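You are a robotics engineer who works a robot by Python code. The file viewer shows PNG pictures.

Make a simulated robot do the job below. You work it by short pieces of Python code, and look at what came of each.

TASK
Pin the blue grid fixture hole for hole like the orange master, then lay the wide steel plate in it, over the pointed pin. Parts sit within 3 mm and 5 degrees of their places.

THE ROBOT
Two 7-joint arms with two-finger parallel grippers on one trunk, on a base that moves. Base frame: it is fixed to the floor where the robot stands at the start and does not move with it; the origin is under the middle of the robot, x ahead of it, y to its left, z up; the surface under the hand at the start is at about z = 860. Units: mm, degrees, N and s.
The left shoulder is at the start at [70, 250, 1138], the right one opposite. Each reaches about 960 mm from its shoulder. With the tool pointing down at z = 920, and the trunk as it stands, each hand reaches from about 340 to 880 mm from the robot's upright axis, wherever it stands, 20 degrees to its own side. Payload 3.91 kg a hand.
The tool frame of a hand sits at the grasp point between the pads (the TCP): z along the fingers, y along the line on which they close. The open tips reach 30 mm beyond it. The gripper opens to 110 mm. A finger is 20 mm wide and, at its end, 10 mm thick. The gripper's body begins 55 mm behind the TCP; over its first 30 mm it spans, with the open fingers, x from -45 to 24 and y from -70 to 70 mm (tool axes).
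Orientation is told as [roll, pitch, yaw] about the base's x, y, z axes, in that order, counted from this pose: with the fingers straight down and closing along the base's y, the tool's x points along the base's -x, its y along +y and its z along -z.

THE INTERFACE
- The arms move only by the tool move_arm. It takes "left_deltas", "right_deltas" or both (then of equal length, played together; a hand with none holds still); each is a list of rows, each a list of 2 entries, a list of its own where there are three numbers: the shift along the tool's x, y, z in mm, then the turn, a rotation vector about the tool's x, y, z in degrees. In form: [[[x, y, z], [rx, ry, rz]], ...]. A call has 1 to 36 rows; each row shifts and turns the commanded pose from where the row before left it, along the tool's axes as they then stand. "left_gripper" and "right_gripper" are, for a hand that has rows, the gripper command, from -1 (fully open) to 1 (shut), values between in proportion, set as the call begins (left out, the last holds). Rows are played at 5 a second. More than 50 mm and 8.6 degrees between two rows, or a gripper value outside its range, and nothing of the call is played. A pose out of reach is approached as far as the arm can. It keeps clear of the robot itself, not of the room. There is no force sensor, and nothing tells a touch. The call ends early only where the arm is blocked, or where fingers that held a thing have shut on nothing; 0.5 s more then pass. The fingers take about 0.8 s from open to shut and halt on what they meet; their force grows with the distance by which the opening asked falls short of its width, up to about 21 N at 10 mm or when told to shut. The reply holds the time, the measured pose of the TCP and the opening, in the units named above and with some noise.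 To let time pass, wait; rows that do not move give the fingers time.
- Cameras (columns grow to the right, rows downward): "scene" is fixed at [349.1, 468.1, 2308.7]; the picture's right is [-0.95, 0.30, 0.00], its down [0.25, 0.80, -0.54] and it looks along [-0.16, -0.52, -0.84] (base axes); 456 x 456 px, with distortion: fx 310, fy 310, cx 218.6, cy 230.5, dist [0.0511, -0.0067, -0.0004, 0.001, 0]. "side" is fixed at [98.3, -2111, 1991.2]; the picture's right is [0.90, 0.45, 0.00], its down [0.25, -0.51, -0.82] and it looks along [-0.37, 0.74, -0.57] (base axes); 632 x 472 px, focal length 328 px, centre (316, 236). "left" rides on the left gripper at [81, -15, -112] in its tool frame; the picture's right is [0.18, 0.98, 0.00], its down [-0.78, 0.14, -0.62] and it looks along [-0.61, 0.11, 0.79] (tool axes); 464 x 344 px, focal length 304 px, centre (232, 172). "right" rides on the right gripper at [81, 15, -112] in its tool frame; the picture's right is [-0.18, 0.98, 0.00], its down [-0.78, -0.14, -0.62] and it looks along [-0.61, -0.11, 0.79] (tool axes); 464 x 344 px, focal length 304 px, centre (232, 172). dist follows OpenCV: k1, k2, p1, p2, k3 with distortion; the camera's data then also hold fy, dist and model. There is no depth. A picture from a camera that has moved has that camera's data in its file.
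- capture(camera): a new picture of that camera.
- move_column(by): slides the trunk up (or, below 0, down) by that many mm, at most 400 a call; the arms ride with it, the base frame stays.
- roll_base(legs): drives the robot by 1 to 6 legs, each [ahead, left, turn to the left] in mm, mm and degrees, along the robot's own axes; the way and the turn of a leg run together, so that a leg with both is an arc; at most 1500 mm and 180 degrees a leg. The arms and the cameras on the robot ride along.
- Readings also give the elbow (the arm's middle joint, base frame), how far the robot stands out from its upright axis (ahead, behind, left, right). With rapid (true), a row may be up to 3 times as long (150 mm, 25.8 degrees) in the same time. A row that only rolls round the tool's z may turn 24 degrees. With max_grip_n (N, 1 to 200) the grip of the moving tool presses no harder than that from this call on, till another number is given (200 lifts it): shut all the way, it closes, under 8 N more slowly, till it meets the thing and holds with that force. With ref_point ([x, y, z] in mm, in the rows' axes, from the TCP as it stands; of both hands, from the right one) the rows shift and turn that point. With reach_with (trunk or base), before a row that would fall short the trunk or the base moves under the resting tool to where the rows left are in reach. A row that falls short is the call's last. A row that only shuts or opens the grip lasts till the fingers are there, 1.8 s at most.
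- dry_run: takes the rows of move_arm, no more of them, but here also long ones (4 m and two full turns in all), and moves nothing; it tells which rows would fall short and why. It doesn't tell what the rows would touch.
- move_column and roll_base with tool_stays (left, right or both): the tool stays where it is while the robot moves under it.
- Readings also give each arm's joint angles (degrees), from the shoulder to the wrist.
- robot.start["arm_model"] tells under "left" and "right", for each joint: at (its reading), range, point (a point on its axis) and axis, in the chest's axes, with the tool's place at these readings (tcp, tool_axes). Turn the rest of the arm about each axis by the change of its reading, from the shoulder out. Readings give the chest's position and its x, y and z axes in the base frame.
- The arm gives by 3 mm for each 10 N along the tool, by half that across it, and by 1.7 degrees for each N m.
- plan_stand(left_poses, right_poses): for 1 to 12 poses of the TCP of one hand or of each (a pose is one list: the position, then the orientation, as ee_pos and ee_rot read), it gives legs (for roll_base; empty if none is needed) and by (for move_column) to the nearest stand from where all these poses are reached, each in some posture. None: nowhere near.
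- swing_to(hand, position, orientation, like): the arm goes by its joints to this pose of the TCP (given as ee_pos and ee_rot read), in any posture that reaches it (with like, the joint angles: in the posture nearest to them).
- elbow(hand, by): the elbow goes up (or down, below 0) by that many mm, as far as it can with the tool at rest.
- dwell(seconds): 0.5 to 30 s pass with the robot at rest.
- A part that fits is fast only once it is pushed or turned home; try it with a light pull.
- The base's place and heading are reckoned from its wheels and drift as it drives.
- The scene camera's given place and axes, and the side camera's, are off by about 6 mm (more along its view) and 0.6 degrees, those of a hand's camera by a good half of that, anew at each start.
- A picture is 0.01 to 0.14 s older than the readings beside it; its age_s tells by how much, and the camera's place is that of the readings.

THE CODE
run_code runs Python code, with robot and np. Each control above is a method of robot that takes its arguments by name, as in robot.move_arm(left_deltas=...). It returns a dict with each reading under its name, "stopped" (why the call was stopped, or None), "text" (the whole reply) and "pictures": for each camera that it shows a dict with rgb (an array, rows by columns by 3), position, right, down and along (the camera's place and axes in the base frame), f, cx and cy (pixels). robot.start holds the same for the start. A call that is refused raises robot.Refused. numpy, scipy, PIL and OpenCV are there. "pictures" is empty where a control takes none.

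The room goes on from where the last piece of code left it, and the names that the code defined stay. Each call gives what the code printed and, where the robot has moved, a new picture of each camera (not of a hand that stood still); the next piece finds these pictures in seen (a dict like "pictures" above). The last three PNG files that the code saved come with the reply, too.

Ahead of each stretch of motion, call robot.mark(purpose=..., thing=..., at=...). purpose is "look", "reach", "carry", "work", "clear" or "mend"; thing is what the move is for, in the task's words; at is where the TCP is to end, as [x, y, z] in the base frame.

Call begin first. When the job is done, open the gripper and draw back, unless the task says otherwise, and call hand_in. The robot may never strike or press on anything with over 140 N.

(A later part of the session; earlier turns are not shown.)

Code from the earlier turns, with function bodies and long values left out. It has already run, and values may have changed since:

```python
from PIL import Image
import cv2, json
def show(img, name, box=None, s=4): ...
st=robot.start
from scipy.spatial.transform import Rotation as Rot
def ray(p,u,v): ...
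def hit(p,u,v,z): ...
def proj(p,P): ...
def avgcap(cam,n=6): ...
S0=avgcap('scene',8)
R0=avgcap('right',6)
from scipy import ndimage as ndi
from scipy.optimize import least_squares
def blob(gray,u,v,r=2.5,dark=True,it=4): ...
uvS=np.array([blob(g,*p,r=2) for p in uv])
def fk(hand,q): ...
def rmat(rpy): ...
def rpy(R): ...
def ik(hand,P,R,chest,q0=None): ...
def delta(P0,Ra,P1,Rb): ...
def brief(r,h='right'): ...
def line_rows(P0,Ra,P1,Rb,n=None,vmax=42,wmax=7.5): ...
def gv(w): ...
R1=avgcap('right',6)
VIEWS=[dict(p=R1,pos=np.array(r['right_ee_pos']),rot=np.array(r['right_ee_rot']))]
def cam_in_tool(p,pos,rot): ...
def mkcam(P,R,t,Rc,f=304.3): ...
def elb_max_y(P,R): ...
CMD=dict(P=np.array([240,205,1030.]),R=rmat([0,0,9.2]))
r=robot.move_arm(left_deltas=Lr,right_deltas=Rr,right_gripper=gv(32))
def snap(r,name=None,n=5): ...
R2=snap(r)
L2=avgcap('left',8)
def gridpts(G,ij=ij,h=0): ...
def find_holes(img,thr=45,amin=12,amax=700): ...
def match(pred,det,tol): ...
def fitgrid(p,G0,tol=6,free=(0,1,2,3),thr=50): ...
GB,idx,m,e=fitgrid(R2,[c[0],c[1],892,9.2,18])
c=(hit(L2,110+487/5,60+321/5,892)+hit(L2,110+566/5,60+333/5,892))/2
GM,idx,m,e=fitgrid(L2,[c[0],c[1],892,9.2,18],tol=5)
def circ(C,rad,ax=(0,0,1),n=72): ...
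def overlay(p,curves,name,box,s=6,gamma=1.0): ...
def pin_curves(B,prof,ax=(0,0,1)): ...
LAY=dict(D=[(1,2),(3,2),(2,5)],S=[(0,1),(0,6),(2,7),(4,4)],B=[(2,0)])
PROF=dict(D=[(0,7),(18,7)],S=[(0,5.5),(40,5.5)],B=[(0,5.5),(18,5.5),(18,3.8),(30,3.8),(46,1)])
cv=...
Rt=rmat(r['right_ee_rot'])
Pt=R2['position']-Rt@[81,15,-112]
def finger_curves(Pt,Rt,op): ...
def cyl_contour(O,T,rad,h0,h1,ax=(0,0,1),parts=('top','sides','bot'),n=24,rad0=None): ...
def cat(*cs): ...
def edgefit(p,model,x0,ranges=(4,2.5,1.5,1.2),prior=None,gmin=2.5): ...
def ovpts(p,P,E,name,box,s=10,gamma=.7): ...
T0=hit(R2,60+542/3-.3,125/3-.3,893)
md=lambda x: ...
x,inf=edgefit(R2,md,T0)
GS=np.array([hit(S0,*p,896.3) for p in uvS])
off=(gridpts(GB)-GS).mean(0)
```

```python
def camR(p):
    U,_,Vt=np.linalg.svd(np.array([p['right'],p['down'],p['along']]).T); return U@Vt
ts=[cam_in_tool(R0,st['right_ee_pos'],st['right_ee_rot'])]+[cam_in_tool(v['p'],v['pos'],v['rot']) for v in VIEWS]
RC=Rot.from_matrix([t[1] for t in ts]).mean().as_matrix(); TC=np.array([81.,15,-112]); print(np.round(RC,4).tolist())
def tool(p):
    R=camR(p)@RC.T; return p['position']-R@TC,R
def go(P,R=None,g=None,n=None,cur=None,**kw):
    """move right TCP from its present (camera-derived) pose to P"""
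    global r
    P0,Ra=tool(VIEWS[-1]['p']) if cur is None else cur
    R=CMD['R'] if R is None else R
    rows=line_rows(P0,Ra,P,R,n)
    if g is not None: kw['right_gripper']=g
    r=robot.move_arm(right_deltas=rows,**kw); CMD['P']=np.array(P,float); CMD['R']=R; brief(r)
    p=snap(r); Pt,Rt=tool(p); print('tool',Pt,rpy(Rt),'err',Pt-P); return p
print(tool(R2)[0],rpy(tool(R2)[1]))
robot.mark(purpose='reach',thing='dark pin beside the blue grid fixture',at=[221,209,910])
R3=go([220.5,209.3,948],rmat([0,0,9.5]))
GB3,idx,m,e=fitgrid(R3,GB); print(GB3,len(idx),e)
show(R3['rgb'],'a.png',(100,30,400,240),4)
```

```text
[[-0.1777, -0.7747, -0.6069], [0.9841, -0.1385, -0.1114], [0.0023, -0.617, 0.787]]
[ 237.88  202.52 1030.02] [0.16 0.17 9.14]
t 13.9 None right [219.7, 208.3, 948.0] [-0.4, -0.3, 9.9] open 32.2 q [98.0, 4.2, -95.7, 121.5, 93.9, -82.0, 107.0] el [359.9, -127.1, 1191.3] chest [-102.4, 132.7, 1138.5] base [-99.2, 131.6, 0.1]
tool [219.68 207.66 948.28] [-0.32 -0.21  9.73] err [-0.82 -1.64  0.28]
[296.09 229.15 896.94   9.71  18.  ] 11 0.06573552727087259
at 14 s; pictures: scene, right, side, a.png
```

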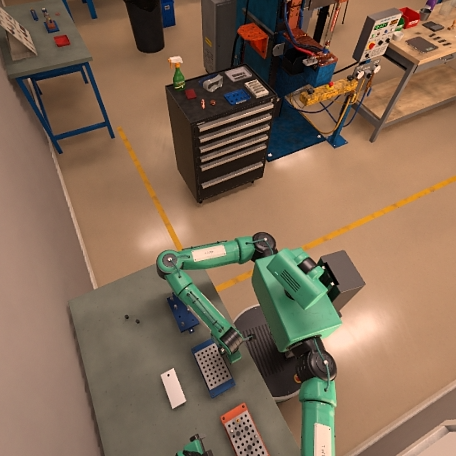

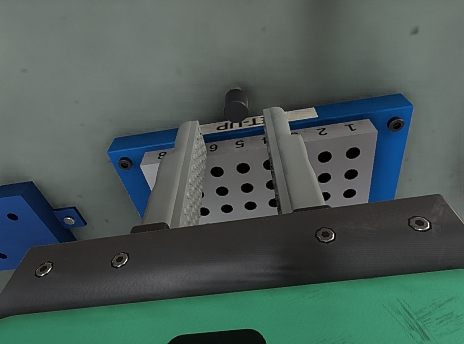

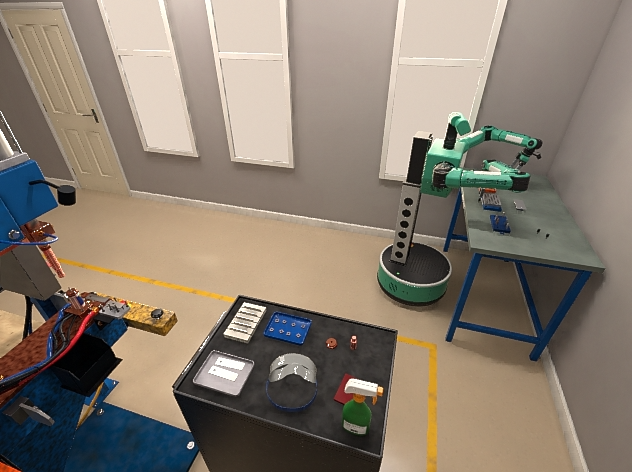

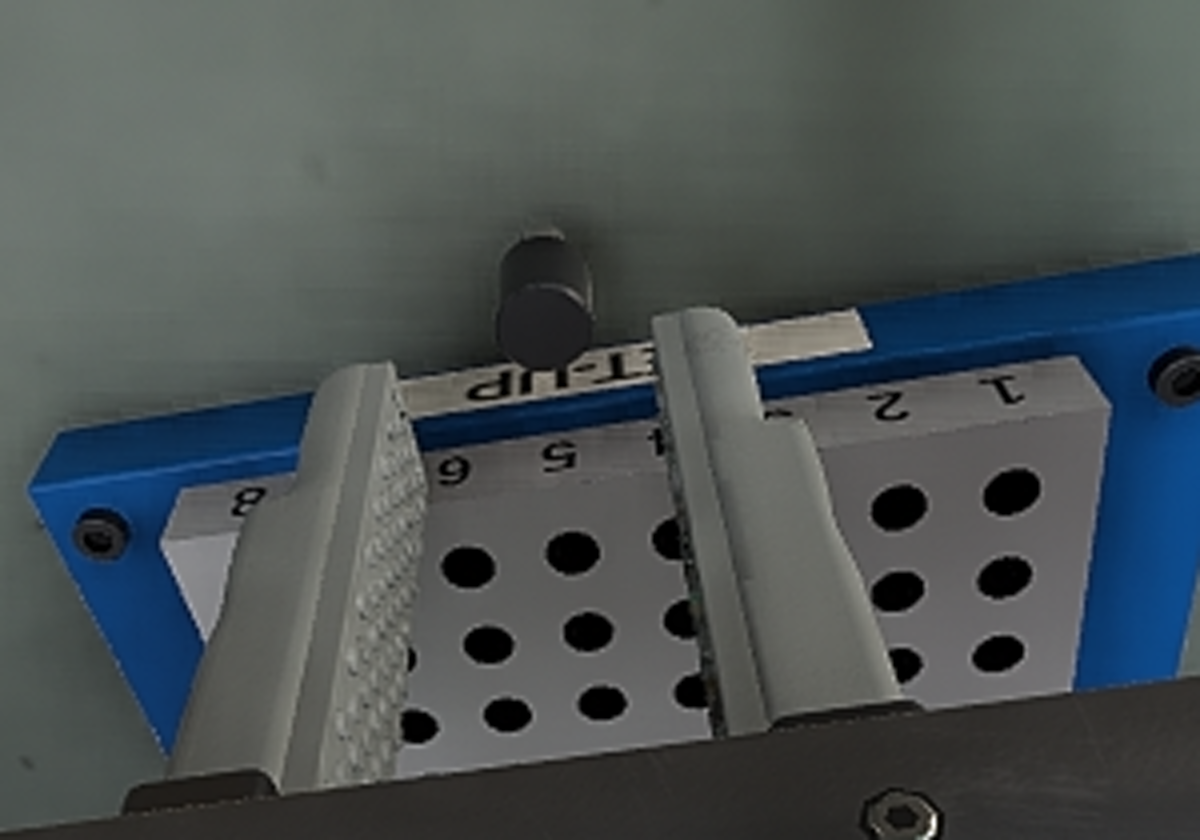

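```python
def withpose(p,pos,C):
    q=dict(p); q.update(position=np.array(pos),right=C[:,0],down=C[:,1],along=C[:,2],cx=231.5,cy=171.5); return q
def hole_centres(p,P,rad=4.4):
    # image centre of the projected hole ellipses
    out=[]
    C=camR(p); K=np.array([[p['f'],0,p['cx']],[0,p['f'],p['cy']],[0,0,1]])
    for X in P:
        Hh=K@C.T@np.c_[[1,0,0],[0,1,0],X-p['position']]; D=Hh@np.diag([rad*rad,rad*rad,-1])@Hh.T; out.append(D[:2,2]/D[2,2])
    return np.array(out)
def pnp(p,G,rotw=0,C0=None,thr=50,verbose=True):
    _,idx,m,e=fitgrid(p,G,thr=thr); X=gridpts(G)[idx]; C0=camR(p) if C0 is None else C0
    mk=lambda x:withpose(p,p['position']+x[:3],Rot.from_rotvec(x[3:],degrees=True).as_matrix()@C0)
    s=least_squares(lambda x:np.r_[(hole_centres(mk(x),X)-m[:,:2]).ravel()/.05,rotw*x[3:]],np.zeros(6),loss='soft_l1',f_scale=2)
    sd=np.sqrt(np.diag(np.linalg.inv(s.jac.T@s.jac)))
    if verbose: print('pnp n',len(idx),'d',s.x,'sd',sd,'rms',round(np.sqrt(np.mean(s.fun[:-3]**2))*.05,3))
    return mk(s.x)
G=np.array([295.5,229,896.5,9.5,18])
Q2=pnp(R2,G); Q3=pnp(R3,G)
def edgefit_multi(ps,models,x0,ranges=(3,2,1.5,1.2),prior=None):
    x=np.array(x0,float)
    for rg in ranges:
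        infs=[edgefit(p,(lambda y,mm=mm:mm(x)),[0.],ranges=(rg,))[1] for p,mm in zip(ps,models)]
        def f(y):
            rr=np.concatenate([((proj(p,mm(y)[0])-i['Eall'])*i['nn']).sum(1)*i['w'] for p,mm,i in zip(ps,models,infs)])
            return rr if prior is None else np.r_[rr,prior(y)]
        so=least_squares(f,x,loss='cauchy',f_scale=.4); x=so.x
    return x,infs,np.median(abs(so.fun[so.fun!=0]))
for A,B in((R2,R3),(Q2,Q3)):
    ms=[(lambda x,p=p:cyl_contour(p['position'],x[:3],x[3],0,x[4],parts=('topfar','sides','bot'))) for p in(A,B)]
    x,infs,mad=edgefit_multi([A,B],ms,list(hit(B,100+545/4-.4,30+327/4-.4,896))+[7.2,18]); print(x,mad)
ovpts(Q3,np.vstack([ms[1](x)[0],cyl_contour(Q3['position'],x[:3],4,18,34,parts=('bot',))[0]]),infs[1]['E'],'a.png',(205,72,270,132),14)
```

```text
pnp n 29 d [-0.31 -0.94 -0.41  0.16 -0.06 -0.04] sd [0.18 0.21 0.13 0.04 0.04 0.02] rms 0.035
pnp n 11 d [-1.03 -0.88 -0.93  0.23 -0.05 -0.09] sd [0.19 0.24 0.19 0.05 0.07 0.04] rms 0.025
[220.65 209.48 896.56   7.26  17.19] 0.22381295742748952
[222.3  209.55 891.28   7.45  17.5 ] 0.1861352335065761
at 14 s; pictures: a.png
```

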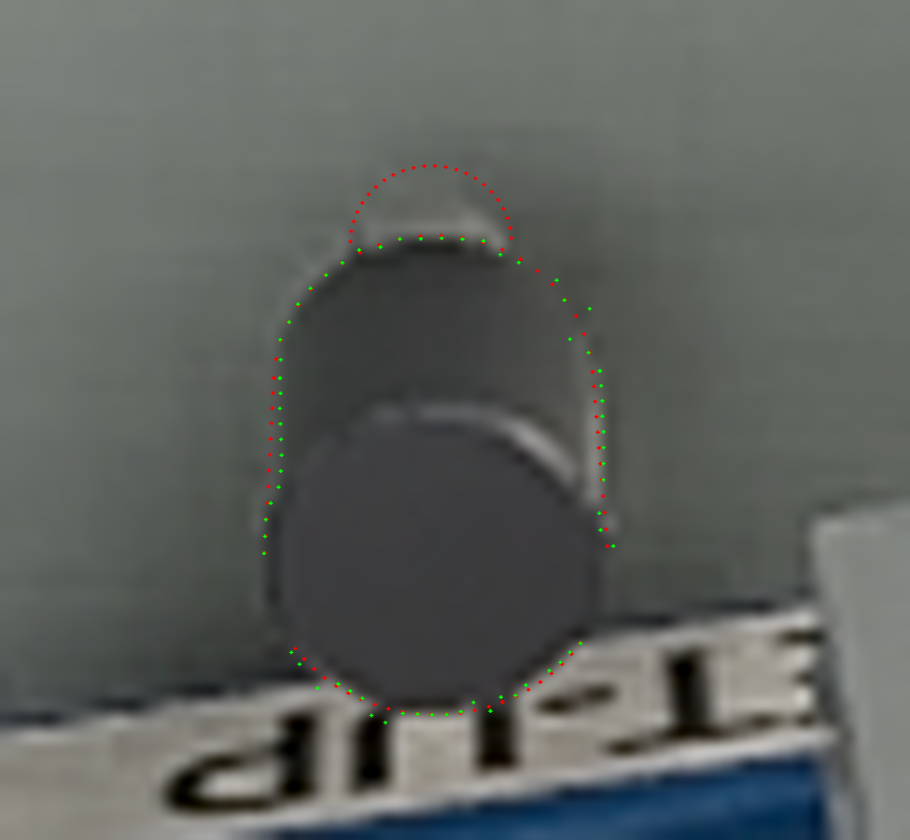

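```python
def ortho(p,x0,x1,y0,y1,z,res=.5):
    xs=np.arange(x0,x1,res);ys=np.arange(y0,y1,res); X,Y=np.meshgrid(xs,ys,indexing='ij')
    q=proj(p,np.c_[X.ravel(),Y.ravel(),np.full(X.size,z)]).astype(np.float32).reshape(X.shape+(2,))
    return cv2.remap(p['rgb'],q[...,0],q[...,1],cv2.INTER_CUBIC)
def tri(obs):
    A=np.zeros((3,3));b=np.zeros(3); rs=[ray(*o) for o in obs]
    for o,d in rs: M=np.eye(3)-np.outer(d,d); A+=M; b+=M@o
    X=np.linalg.solve(A,b); return X,[round(float(np.linalg.norm(np.cross(X-o,d))),2) for o,d in rs]
gr=lambda p:cv2.cvtColor(p['rgb'],cv2.COLOR_RGB2GRAY)
for uv in [(433.3,31.3),(72.5,15.5),(112,43),(137,98.3)]:
    a=blob(gr(Q2),*uv,r=3); b0=proj(Q3,hit(Q2,*a,862))[0]; b=blob(gr(Q3),*b0,r=4); print(a,b0,b,tri([(Q2,*a),(Q3,*b)]))
# left camera tied to the blue grid
det=find_holes(L2['rgb'],50); print(det[det[:,0]>380].round(1).tolist())
print(proj(L2,gridpts([295.5,229,891.4,9.6,18]))[-15:].round(0).tolist())
show(L2['rgb'],'a.png',(364,90,464,210),9)
```

```text
Traceback (most recent call last):
  File "code19", line 12, in <module>
    a=blob(gr(Q2),*uv,r=3); b0=proj(Q3,hit(Q2,*a,862))[0]; b=blob(gr(Q3),*b0,r=4); print(a,b0,b,tri([(Q2,*a),(Q3,*b)]))
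                                                             ~~~~^^^^^^^^^^^^^^^^
  File "code4", line 10, in blob
    bg=np.percentile(val[w>0],80 if dark else 20)
IndexError: index -1 is out of bounds for axis 0 with size 0
at 14 s; pictures: none, as the robot has not moved
```

```python
def hp(a):
    g=cv2.cvtColor(a,cv2.COLOR_RGB2GRAY).astype(float); return ndi.gaussian_filter(g,1.5)-ndi.gaussian_filter(g,6)
for box in [(185,245,70,185),(182,215,235,335)]:
    o=[]
    for z in range(850,874,1):
        a,b=hp(ortho(Q2,*box,z))[8:-8,8:-8],hp(ortho(Q3,*box,z))[8:-8,8:-8]; o.append((z,round(np.corrcoef(a.ravel(),b.ravel())[0,1].item(),3)))
    print(o)
det=find_holes(L2['rgb'],50); print(det[det[:,0]>380][:,:2].round(1).tolist())
print(proj(L2,gridpts([295.5,229,891.4,9.6,18]))[-15:].round(0).tolist())
show(L2['rgb'],'a.png',(364,90,464,210),9)
show(np.vstack([ortho(Q2,170,280,60,350,862),ortho(Q3,170,280,60,350,862)]),'b.png',None,2)
```

```text
[(850, 0.08), (851, 0.071), (852, 0.068), (853, 0.056), (854, 0.055), (855, 0.046), (856, 0.041), (857, 0.039), (858, 0.031), (859, 0.028), (860, 0.021), (861, 0.02), (862, 0.014), (863, 0.008), (864, 0.003), (865, 0.001), (866, -0.004), (867, -0.004), (868, -0.006), (869, -0.007), (870, -0.004), (871, -0.008), (872, -0.013), (873, -0.02)]
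[(850, 0.019), (851, 0.024), (852, 0.029), (853, 0.036), (854, 0.037), (855, 0.039), (856, 0.039), (857, 0.035), (858, 0.035), (859, 0.031), (860, 0.021), (861, 0.009), (862, -0.003), (863, -0.027), (864, -0.046), (865, -0.07), (866, -0.087), (867, -0.106), (868, -0.123), (869, -0.143), (870, -0.153), (871, -0.168), (872, -0.172), (873, -0.181)]
[[405.0, 256.5], [420.5, 167.5], [406.1, 165.4], [445.2, 161.6], [430.3, 159.3], [415.6, 156.9], [400.6, 154.5], [456.6, 152.7], [441.2, 150.3], [425.7, 147.8], [410.2, 145.2], [453.0, 140.4], [436.6, 137.8], [420.5, 135.1]]
[[451.0, 140.0], [439.0, 150.0], [428.0, 159.0], [418.0, 167.0], [409.0, 175.0], [434.0, 137.0], [423.0, 147.0], [413.0, 156.0], [404.0, 165.0], [396.0, 173.0], [418.0, 134.0], [408.0, 145.0], [398.0, 154.0], [390.0, 163.0], [382.0, 171.0]]
at 14 s; pictures: a.png, b.png
```

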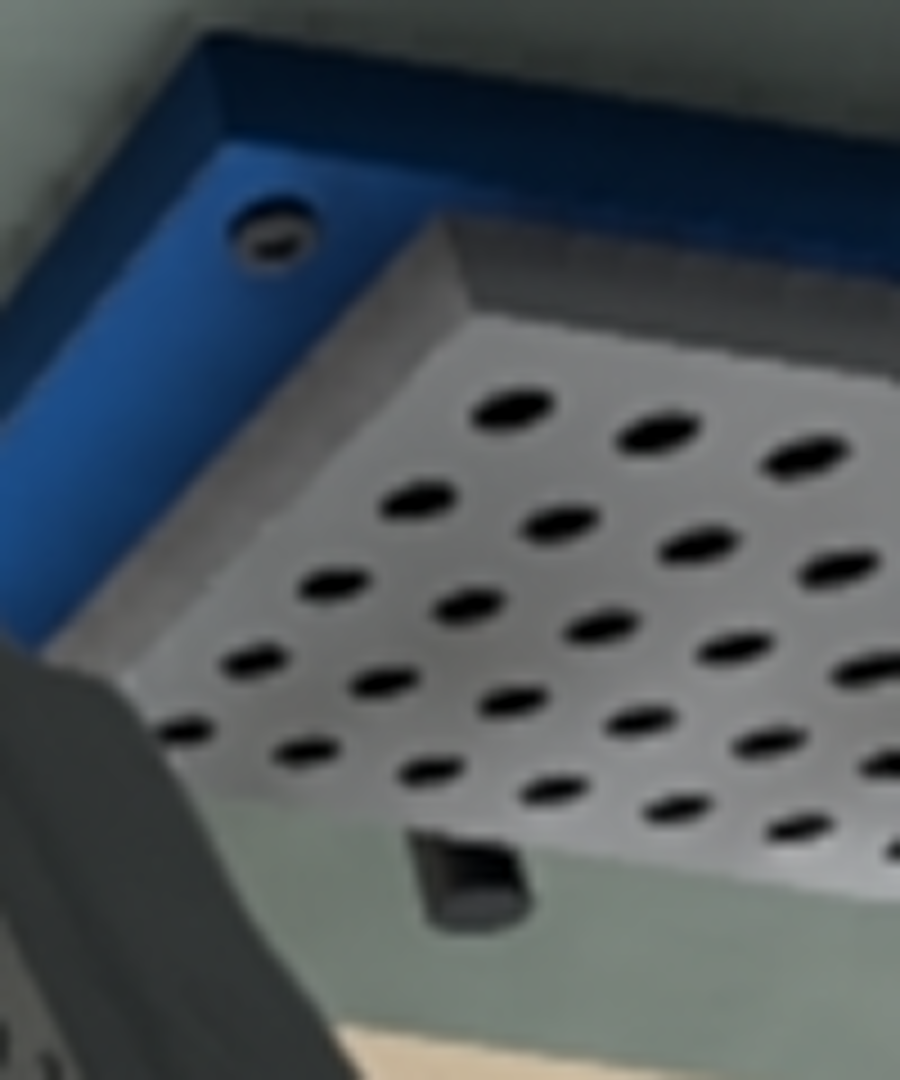

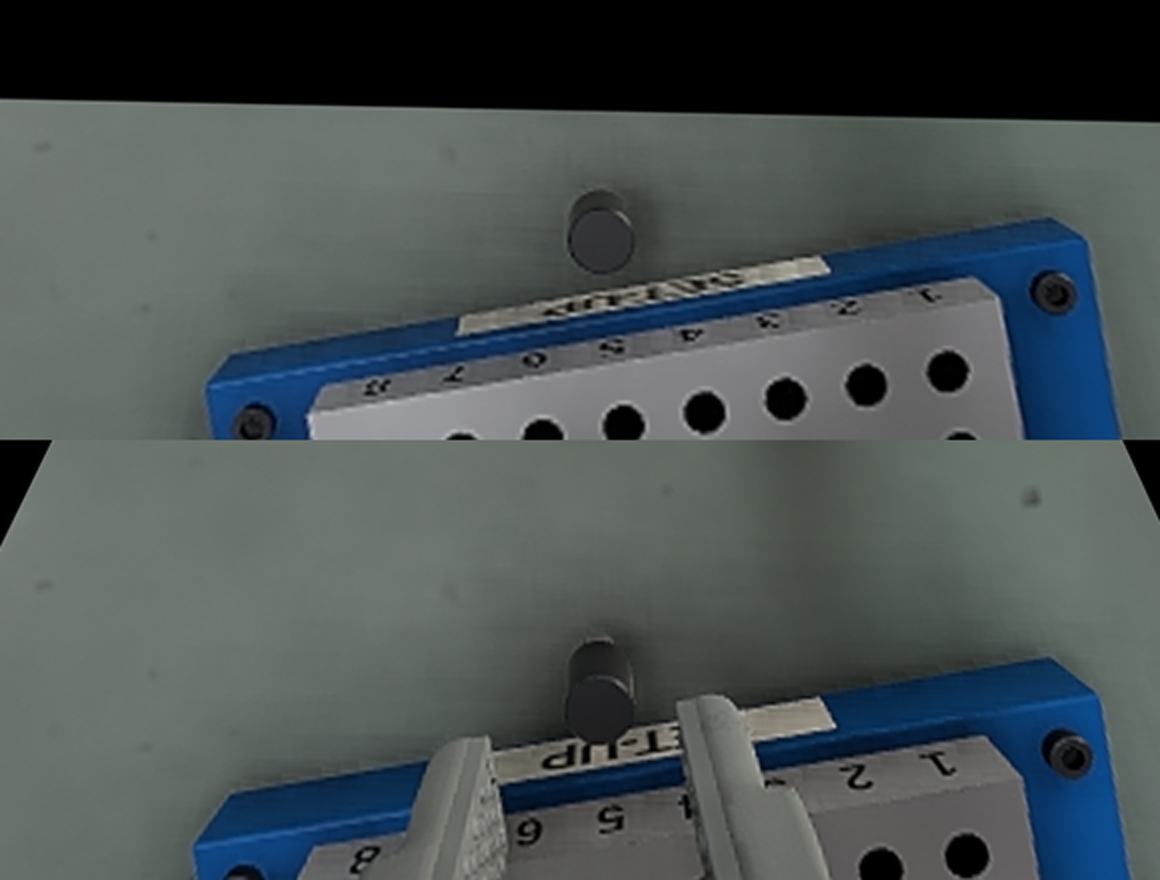

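```python
def leftcal(L):
    _,i1,m1,_=fitgrid(L,[295.5,227,891.4,9.6,18],tol=4); _,i2,m2,_=fitgrid(L,GM,tol=4)
    mk=lambda x:withpose(L,L['position']+x[:3],Rot.from_rotvec(x[3:6],degrees=True).as_matrix()@camR(L))
    gm=lambda x:[x[6],x[7],G[2],x[8],18]
    s=least_squares(lambda x:np.r_[(hole_centres(mk(x),gridpts(G)[i1])-m1[:,:2]).ravel(),(hole_centres(mk(x),gridpts(gm(x))[i2])-m2[:,:2]).ravel()],[0,0,0,0,0,0,248,503,9.5],loss='soft_l1',f_scale=.1)
    print('left',s.x,np.sqrt(np.mean(s.fun**2)),len(i1),len(i2)); return mk(s.x),gm(s.x)
QL,GM2=leftcal(L2)
print(tri([(QL,364+480/9-.5,90+910/9-.5),(Q2,*proj(Q2,x[:3])[0]),(Q3,*proj(Q3,x[:3])[0])]))
for h in LAY['D']:
    B=gridpts(GM2,[h])[0]
    y,inf=edgefit(QL,lambda y:cyl_contour(QL['position'],B+[y[2],y[3],y[1]],y[0],0,y[1],parts=('topfar','sides','bot')),[7.2,18,0,0],ranges=(1.5,1.2),prior=lambda y:y[2:]*1); print(y,inf['mad'])
```

```text
left [  1.56   1.64   3.61   0.09   0.24  -0.23 248.87 505.49   9.58] 0.06788583342869117 13 14
(array([222.26, 209.5 , 891.51]), [0.14, 0.05, 0.09])
[ 6.99 17.94 -0.47 -0.07] 0.10009028465923966
[ 6.88 17.11 -0.25 -0.09] 0.09834648426691006
[ 6.99 16.89 -0.47 -0.02] 0.07008334407040112
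at 14 s; pictures: none, as the robot has not moved
```

```python
def crop(p,c,w=15,s=16,gamma=1):
    a=p['rgb'][c[1]-w:c[1]+2*w+10,c[0]-w:c[0]+w].astype(float); lo,hi=np.percentile(a,[1,99]); a=np.clip((a-lo)/(hi-lo),0,1)**gamma*255
    return cv2.resize(a.astype(np.uint8),None,fx=s,fy=s,interpolation=cv2.INTER_CUBIC)
Image.fromarray(np.hstack([crop(R1,(128,135)),crop(R1,(345,97))])).save('a.png')
Image.fromarray(np.hstack([crop(R3,(197,122)),crop(R3,(266,110))])).save('b.png')
```

```text
at 14 s; pictures: a.png, b.png
```

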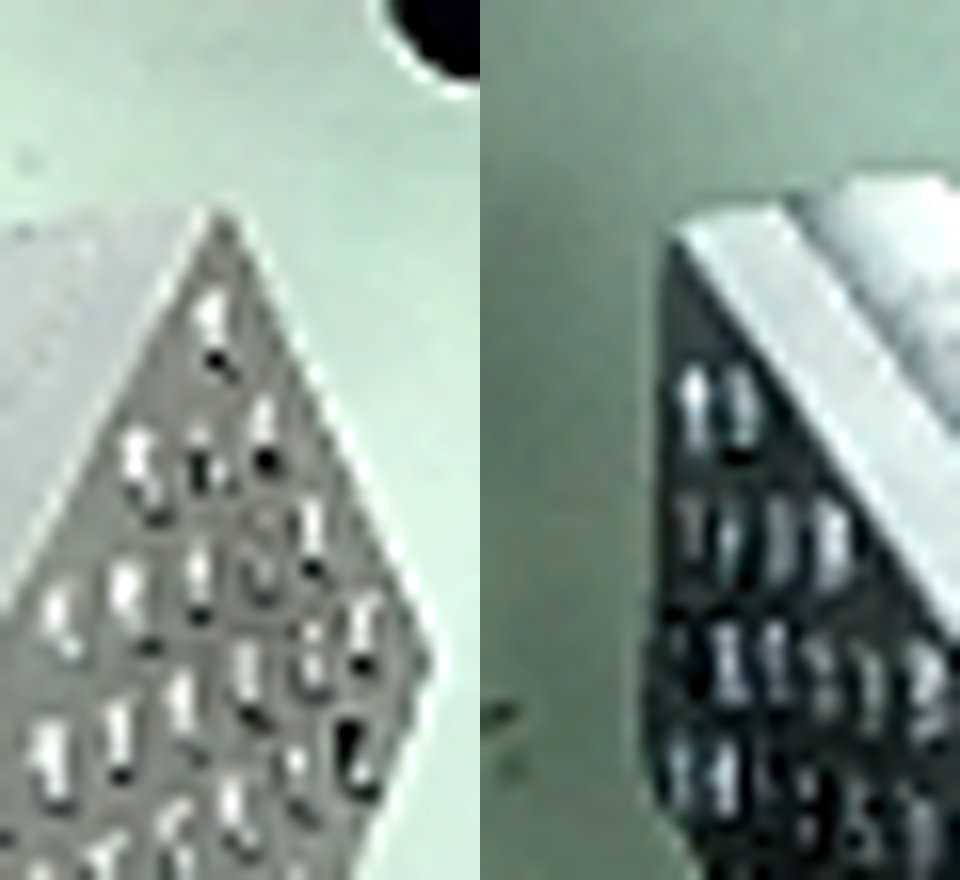

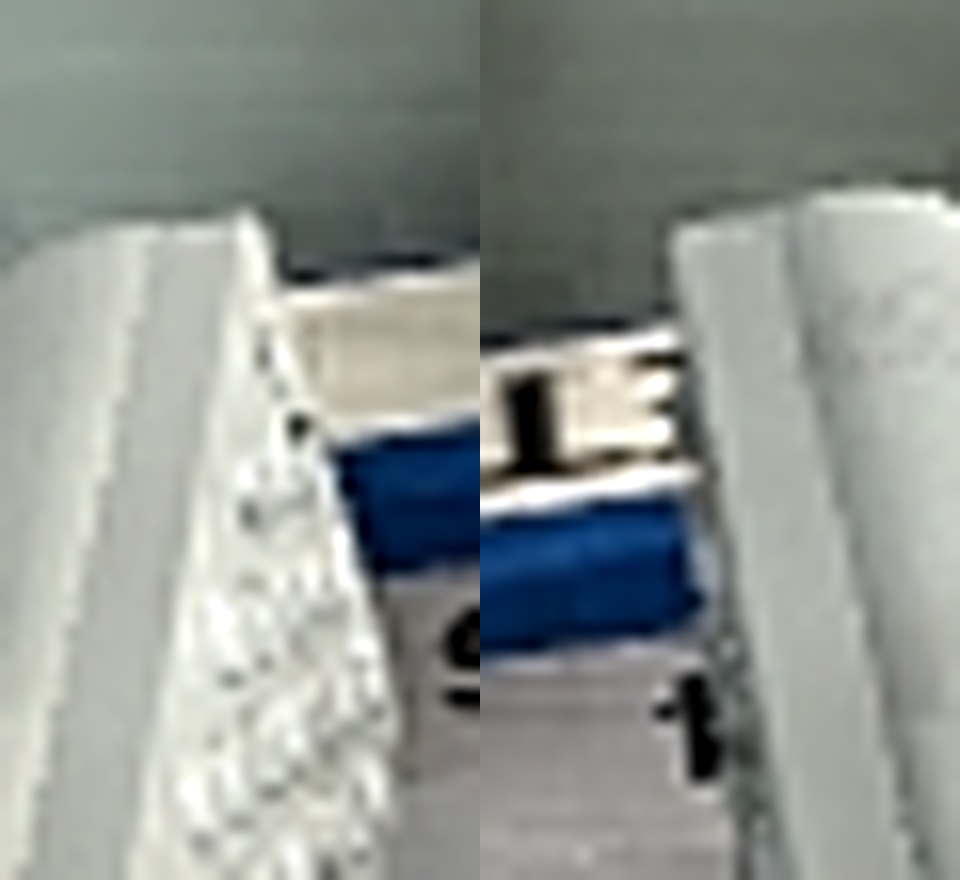

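```python
px=lambda c,u,v:np.array([c[0]-15+u/16-.5,c[1]-15+v/16-.5])
obs=[(px((128,135),222,203),-1,110.1,1),(px((345,97),668-480,218),1,110.1,1),(px((197,122),250,208),-1,32.2,1),(px((266,110),670-480,222),1,32.2,1),(px((128,135),432,655),-1,110.1,-1),(px((345,97),645-480,770),1,110.1,-1)]
TCAM=dict(position=TC,right=RC[:,0],down=RC[:,1],along=RC[:,2],f=304.3,cx=231.5,cy=171.5)
def f(y): return np.concatenate([proj(TCAM,[y[0]+nr*y[4],y[1]+sg*(op/2+y[3]),y[2]])[0]-q for q,sg,op,nr in obs])
s=least_squares(f,[0,0,30,0,10]); print(s.x,s.fun)
```

```text
[-0.4   0.67 28.8   0.91  9.75] [-0.22 -1.28  0.1   0.87  0.06 -0.12  0.14  0.41 -0.12 -0.36  0.02  0.36]
at 14 s; pictures: none, as the robot has not moved
```

```python
TIP=np.array([-0.4,0.67,29.])
# commanded chain (true up to a constant): start it at the last commanded pose
P2,Rt2=tool(R2); d=delta(P2,Rt2,[220.5,209.3,948],rmat([0,0,9.5]))
CH=dict(P=np.array([240,205,1030.])+rmat([0,0,9.2])@d[0]-[2.5,3.3,0],R=rmat([0,0,9.2])@Rot.from_rotvec(d[1],degrees=True).as_matrix())
print(CH['P'],rpy(CH['R']),'err now',tool(R3)[0]-CH['P'])
def play(Ps,Rs=None,g=None,name=None,**kw):
    """play commanded poses (chain frame)"""
    global r
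    Rs=[CH['R']]*len(Ps) if Rs is None else Rs
    A=[CH['P']]+[np.array(p,float) for p in Ps]; B=[CH['R']]+list(Rs)
    rows=[delta(A[k],B[k],A[k+1],B[k+1]) for k in range(len(Ps))]
    if g is not None: kw['right_gripper']=g
    r=robot.move_arm(right_deltas=rows,**kw); CH['P'],CH['R']=A[-1],B[-1]; CMD['P']=A[-1]
    p=snap(r,name); Pt,Rt=tool(p); VIEWS[-1].update(cR=B[-1],path=(A,B))
    print('t',r['clock'],r['stopped'],'open',r['right_opening'],'q',r['right_joint angles'],'chest z',r['chest position'][2],'Lelb',r['left_elbow'])
    print('  tool',Pt,rpy(Rt),'read',r['right_ee_pos'],'err',Pt-CH['P'],Rot.from_matrix(Rt@CH['R'].T).as_rotvec(degrees=True))
    if r['stopped']: CH['P'],CH['R']=Pt,Rt
    return p
def ease(n):
    t=np.linspace(0,1,n+1)[1:]; return t*t*(3-2*t)
def shift(d,n,**kw): return play([CH['P']+np.array(d,float)*s for s in ease(n)],**kw)
def tip(p):
    P,R=tool(p); return P+R@TIP
PIN=np.array([222.3,209.5,891.5])
d=PIN+[0,0,-14]-tip(Q3); print(d)
R4=shift(d,6); Q4=pnp(R4,G); print('tip',tip(Q4))
overlay(Q4,pin_curves(PIN-[0,0,18],[(0,7.2),(18,7.2),(-12,4)])+[(circ(tip(Q4),1),(0,255,0))],'a.png',(170,90,300,200),8,.7)
```

```text
[220.38 208.27 947.9 ] [-0.16 -0.16  9.56] err now [-0.7  -0.61  0.38]
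[  3.12   1.68 -40.92]
t 15.3 None open 32.2 q [94.7, 3.7, -99.8, 120.5, 88.9, -79.9, 106.9] chest z 1138.5 Lelb [158.5, 729.7, 1189.9]
  tool [224.25 209.46 908.41] [-0.31 -0.09  9.75] read [223.7, 210.6, 908.0] err [ 0.74 -0.49  1.42] [-0.16  0.05  0.19]
pnp n 4 d [ 0.33 -0.85  0.25  0.03  0.55 -0.21] sd [6546.65 1095.97 6340.86  511.61 3023.15    3.25] rms 0.017
tip [223.57 208.96 878.87]
at 15 s; pictures: scene, right, side, a.png
```

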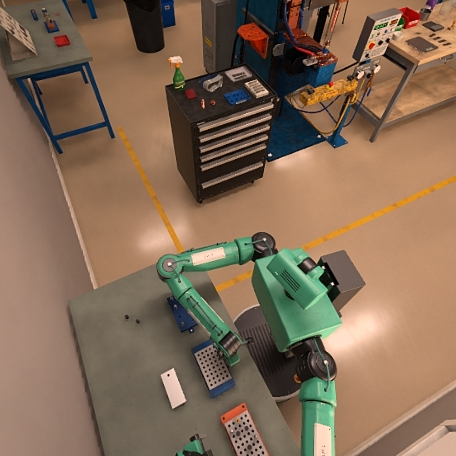

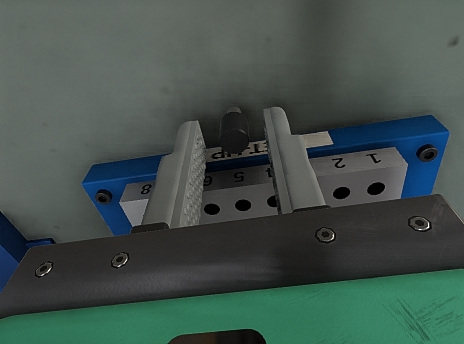

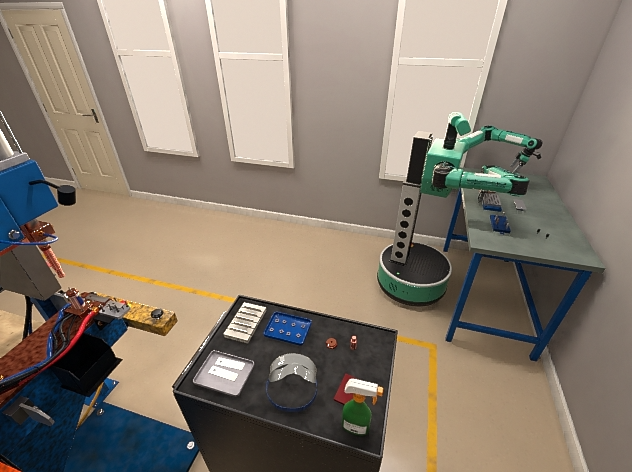

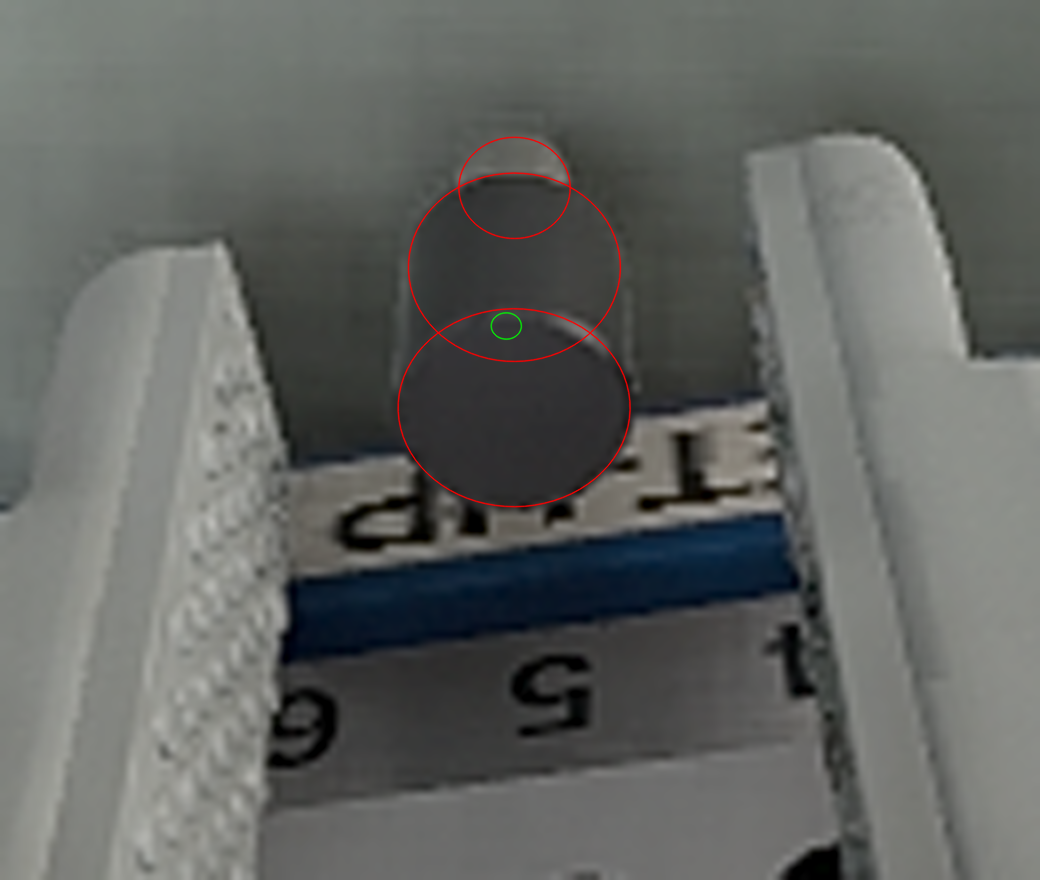

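```python
R5=play([CH['P']],g=1,max_grip_n=7)
show(R5['rgb'],'a.png',(170,90,300,200),8)
```

```text
t 17.3 None open 14.4 q [94.6, 3.9, -99.7, 120.4, 89.1, -79.9, 106.5] chest z 1137.8 Lelb [158.5, 729.7, 1189.9]
  tool [224.05 208.76 908.42] [-0.16  0.09  9.72] read [225.3, 209.2, 909.4] err [ 0.55 -1.2   1.43] [-0.04  0.25  0.16]
at 17 s; pictures: scene, right, side, a.png
```

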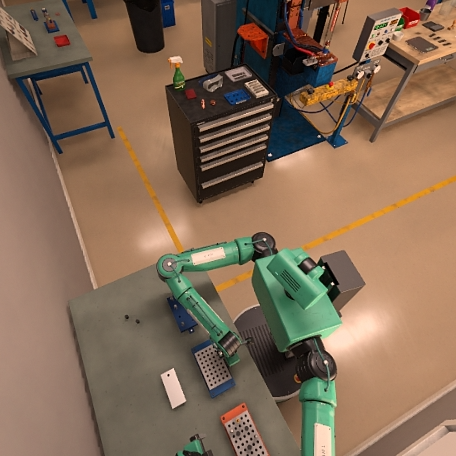

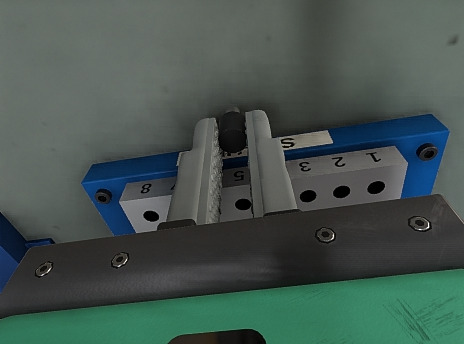

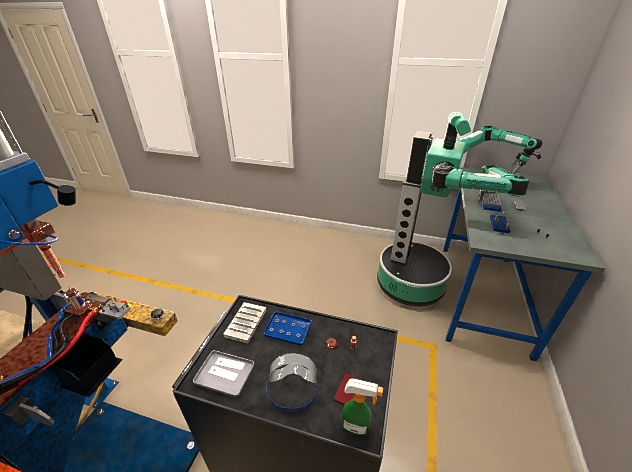

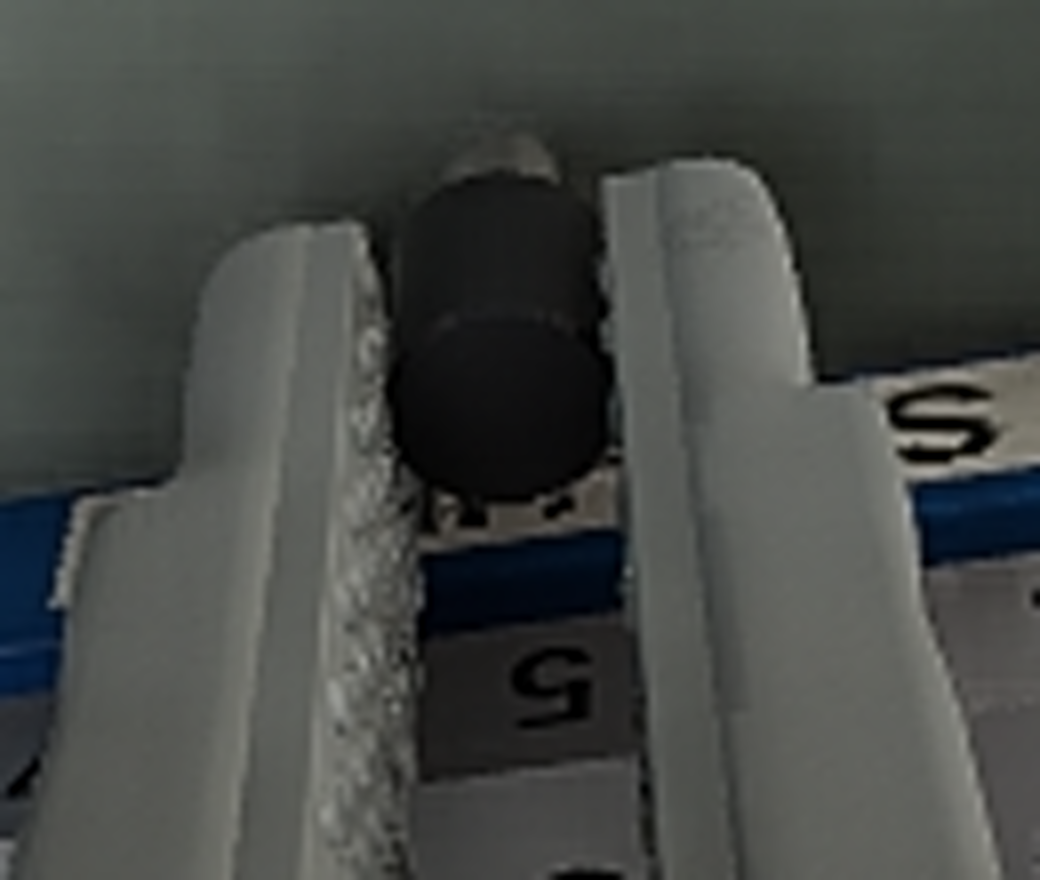

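```python
C2=(np.array([237.5,201.7,1030]),rmat([0,0,9.2])); C3=(np.array([220.38,208.27,947.9]),CH['R'])
def cmp(Q,C):
    P,R=tool(Q); return P+R@TIP-(C[0]+C[1]@TIP),Rot.from_matrix(R@C[1].T).as_rotvec(degrees=True)
print(cmp(Q2,C2),cmp(Q3,C3))
dR=Rot.from_rotvec(cmp(Q3,C3)[1],degrees=True).as_matrix()
Q4=pnp(R4,G,rotw=10,C0=dR@CH['R']@RC); Q5=pnp(R5,G,rotw=10,C0=dR@CH['R']@RC)
print(cmp(Q4,(CH['P'],CH['R'])),cmp(Q5,(CH['P'],CH['R'])))
P,R=tool(Q5); print('pin top in tool',R.T@(PIN-P))
for Q in (Q4,Q5):
    y,inf=edgefit(Q,lambda y:cyl_contour(Q['position'],[y[0],y[1],891.5],y[2],0,y[3],parts=('top','sides','bot')),[222.3,209.3,7.4,18]); print(y,inf['mad'])
```

```text
(array([ 0.13,  0.27, -0.3 ]), array([ 0.29,  0.13, -0.1 ])) (array([-1.58, -1.11, -0.48]), array([ 0.09, -0.12,  0.08]))
pnp n 4 d [-1.16 -1.46 -1.34 -0.02 -0.   -0.02] sd [0.23 0.28 0.22 0.07 0.1  0.07] rms 0.02
pnp n 4 d [-0.81 -0.77 -1.46  0.11  0.02 -0.05] sd [0.22 0.25 0.21 0.06 0.1  0.05] rms 0.015
(array([-0.02, -1.65,  0.33]), array([ 0.07, -0.12,  0.06])) (array([ 0.48, -1.61,  0.48]), array([ 0.19, -0.11,  0.03]))
pin top in tool [ 1.48  1.5  15.95]
[222.66 209.57   7.2   18.6 ] 0.26140447207286377
[222.46 208.65   7.36  17.12] 0.21401510311779337
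at 17 s; pictures: none, as the robot has not moved
```

```python
def arcpath(P0,P1,ztop,up=None,dn=None,vmax=40,n=None):
    """straight up to z=up, rounded over at ztop, straight down from z=dn"""
    P0=np.array(P0,float);P1=np.array(P1,float)
    up=P0[2] if up is None else up; dn=P1[2] if dn is None else dn
    h=P1-P0; h[2]=0; L=np.linalg.norm(h); u=h/L
    A=np.r_[P0[:2],up];B=np.r_[P0[:2],ztop];D=np.r_[P1[:2],ztop];E=np.r_[P1[:2],dn]
    r0=min(L/2,max(2*(ztop-up),1));r1=min(L/2,max(2*(ztop-dn),1)); t=np.linspace(0,1,30)[:,None]
    bez=lambda a,b,c:(1-t)**2*a+2*t*(1-t)*b+t*t*c
    pts=np.vstack([P0,bez(A,B,B+u*r0),bez(D-u*r1,D,E),P1])
    ds=np.diff(pts,axis=0); s=np.r_[0,np.cumsum(np.linalg.norm(ds*[1,1,2.2],axis=1)+1e-9)]
    if n is None: n=max(6,int(np.ceil(1.5*s[-1]/vmax)))
    return [np.array([np.interp(k*s[-1],s,pts[:,c]) for c in range(3)]) for k in ease(n)]
H=gridpts(G,[(3,2)])[0]; print(H)
bot=np.array([222.46,208.65,861.5]); P1=CH['P']+(H+[0,0,4]-bot)
robot.mark(purpose='carry',thing='dark pin to its hole in the blue grid fixture',at=(P1-[0,0,16]).tolist())
R6=play(arcpath(CH['P'],P1,P1[2]+18,up=P1[2]-5,dn=P1[2]+6,n=12),max_grip_n=200)
Q6=pnp(R6,G,rotw=3,C0=dR@CH['R']@RC); print(cmp(Q6,(CH['P'],CH['R'])))
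overlay(Q6,pin_curves(H,[(0,4.4),(4,4),(16,7.3),(34,7.3)]),'a.png',(195,85,275,165),12,.7)
show(R6['rgb'],'b.png',(195,85,275,165),12)
```

```text
[282.2 199.4 896.5]
t 20.1 None open 13.5 q [97.3, 8.5, -96.4, 114.9, 93.7, -82.5, 96.1] chest z 1137.6 Lelb [157.2, 731.7, 1189.6]
  tool [284.84 200.76 945.67] [-0.13 -0.38  9.65] read [284.6, 202.9, 946.0] err [ 1.59  0.05 -0.31] [ 0.07 -0.21  0.09]
pnp n 26 d [-0.64 -1.11 -0.59  0.2  -0.09  0.03] sd [0.08 0.09 0.05 0.03 0.03 0.01] rms 0.032
(array([ 1.09, -0.44, -0.89]), array([ 0.29, -0.22,  0.11]))
at 20 s; pictures: scene, right, side, a.png, b.png
```

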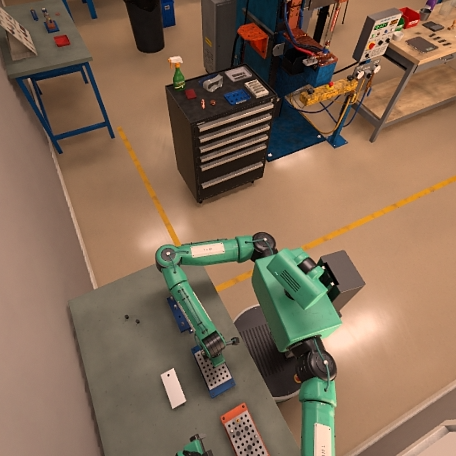

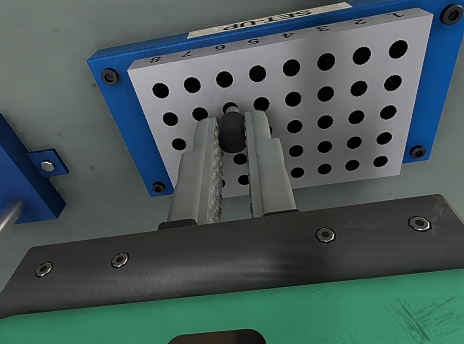

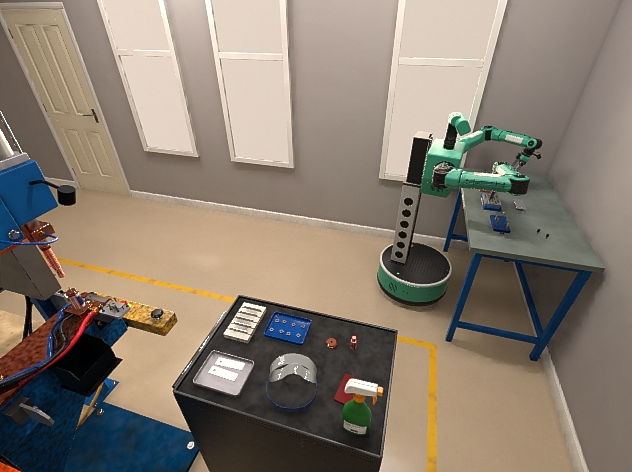

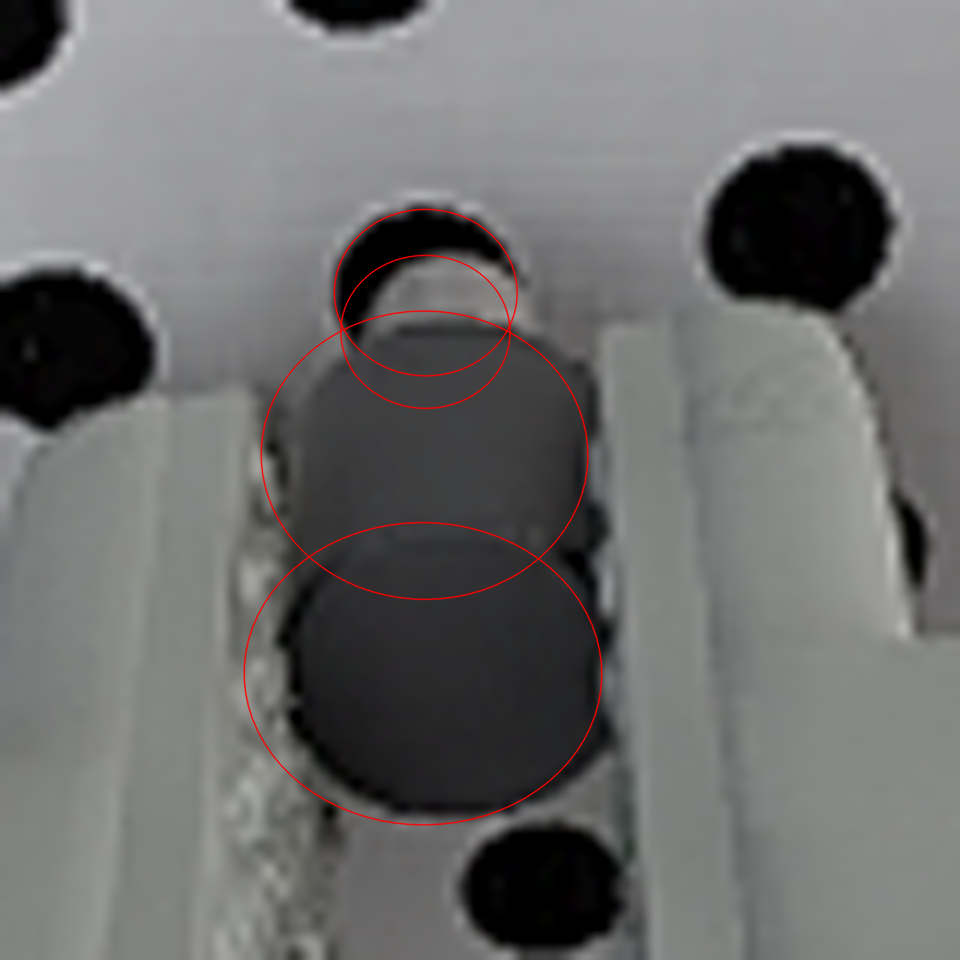

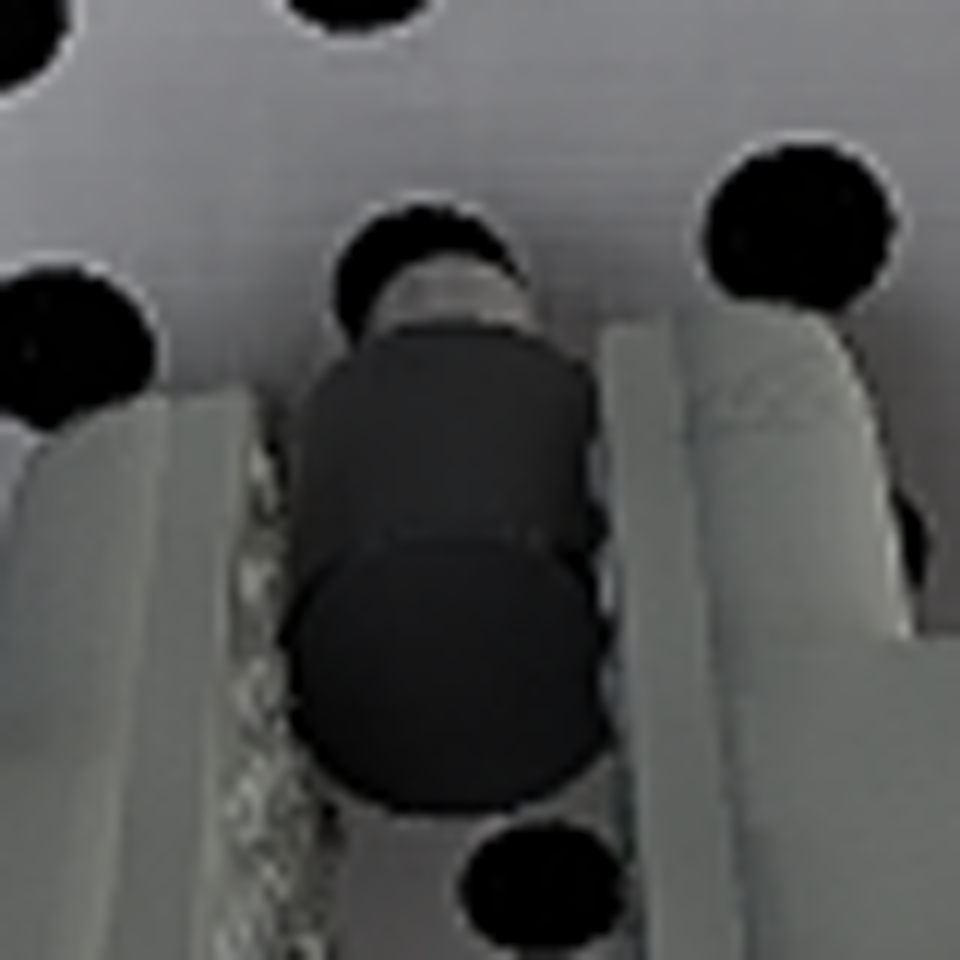

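```python
def totool(Q,X):
    P,R=tool(Q); return R.T@(np.array(X)-P)
def fromtool(Q,x):
    P,R=tool(Q); return P+R@np.array(x)
topT=totool(Q5,[222.46,208.65,891.5]); botT=totool(Q5,[222.46,208.65,861.5]); print(topT,botT)
T6,B6=fromtool(Q6,topT),fromtool(Q6,botT); print('top',T6-H,'bot',B6-H)
def dmodel(Q,T,B,rad,hh,rs,parts=('topfar','botmid')):
    ax=(T-B)/np.linalg.norm(T-B)
    return cat(cyl_contour(Q['position'],T,rad,0,hh,ax,parts=parts),cyl_contour(Q['position'],B,rs,0,0,ax,parts=('botmid',),n=40))
for Q,T,B in((Q4,np.array([222.5,209.55,891.5]),np.array([222.5,209.55,861.5])),(Q6,T6,B6)):
    mm=lambda y:dmodel(Q,T+[y[0],y[1],0],B+[y[0],y[2],y[3]],y[4],y[5],3.7)
    y,inf=edgefit(Q,mm,[0,0,0,0,7.3,17.2],ranges=(2,1.5,1.2),prior=lambda y:[(y[4]-7.3)*10]); print(y,inf['mad'],inf['n'])
ovpts(Q6,mm(y)[0],inf['E'],'a.png',(205,95,265,160),14)
```

```text
[ 1.47  0.64 15.95] [ 1.62  0.63 45.95]
top [ 0.58  1.15 32.63] bot [0.64 1.2  2.63]
[-0.09 -0.15  0.16 -1.02  7.3  17.86] 0.10612682367128506 52
[ 0.14  0.15  0.02 -0.85  7.3  17.54] 0.0978991667394226 54
at 20 s; pictures: a.png
```

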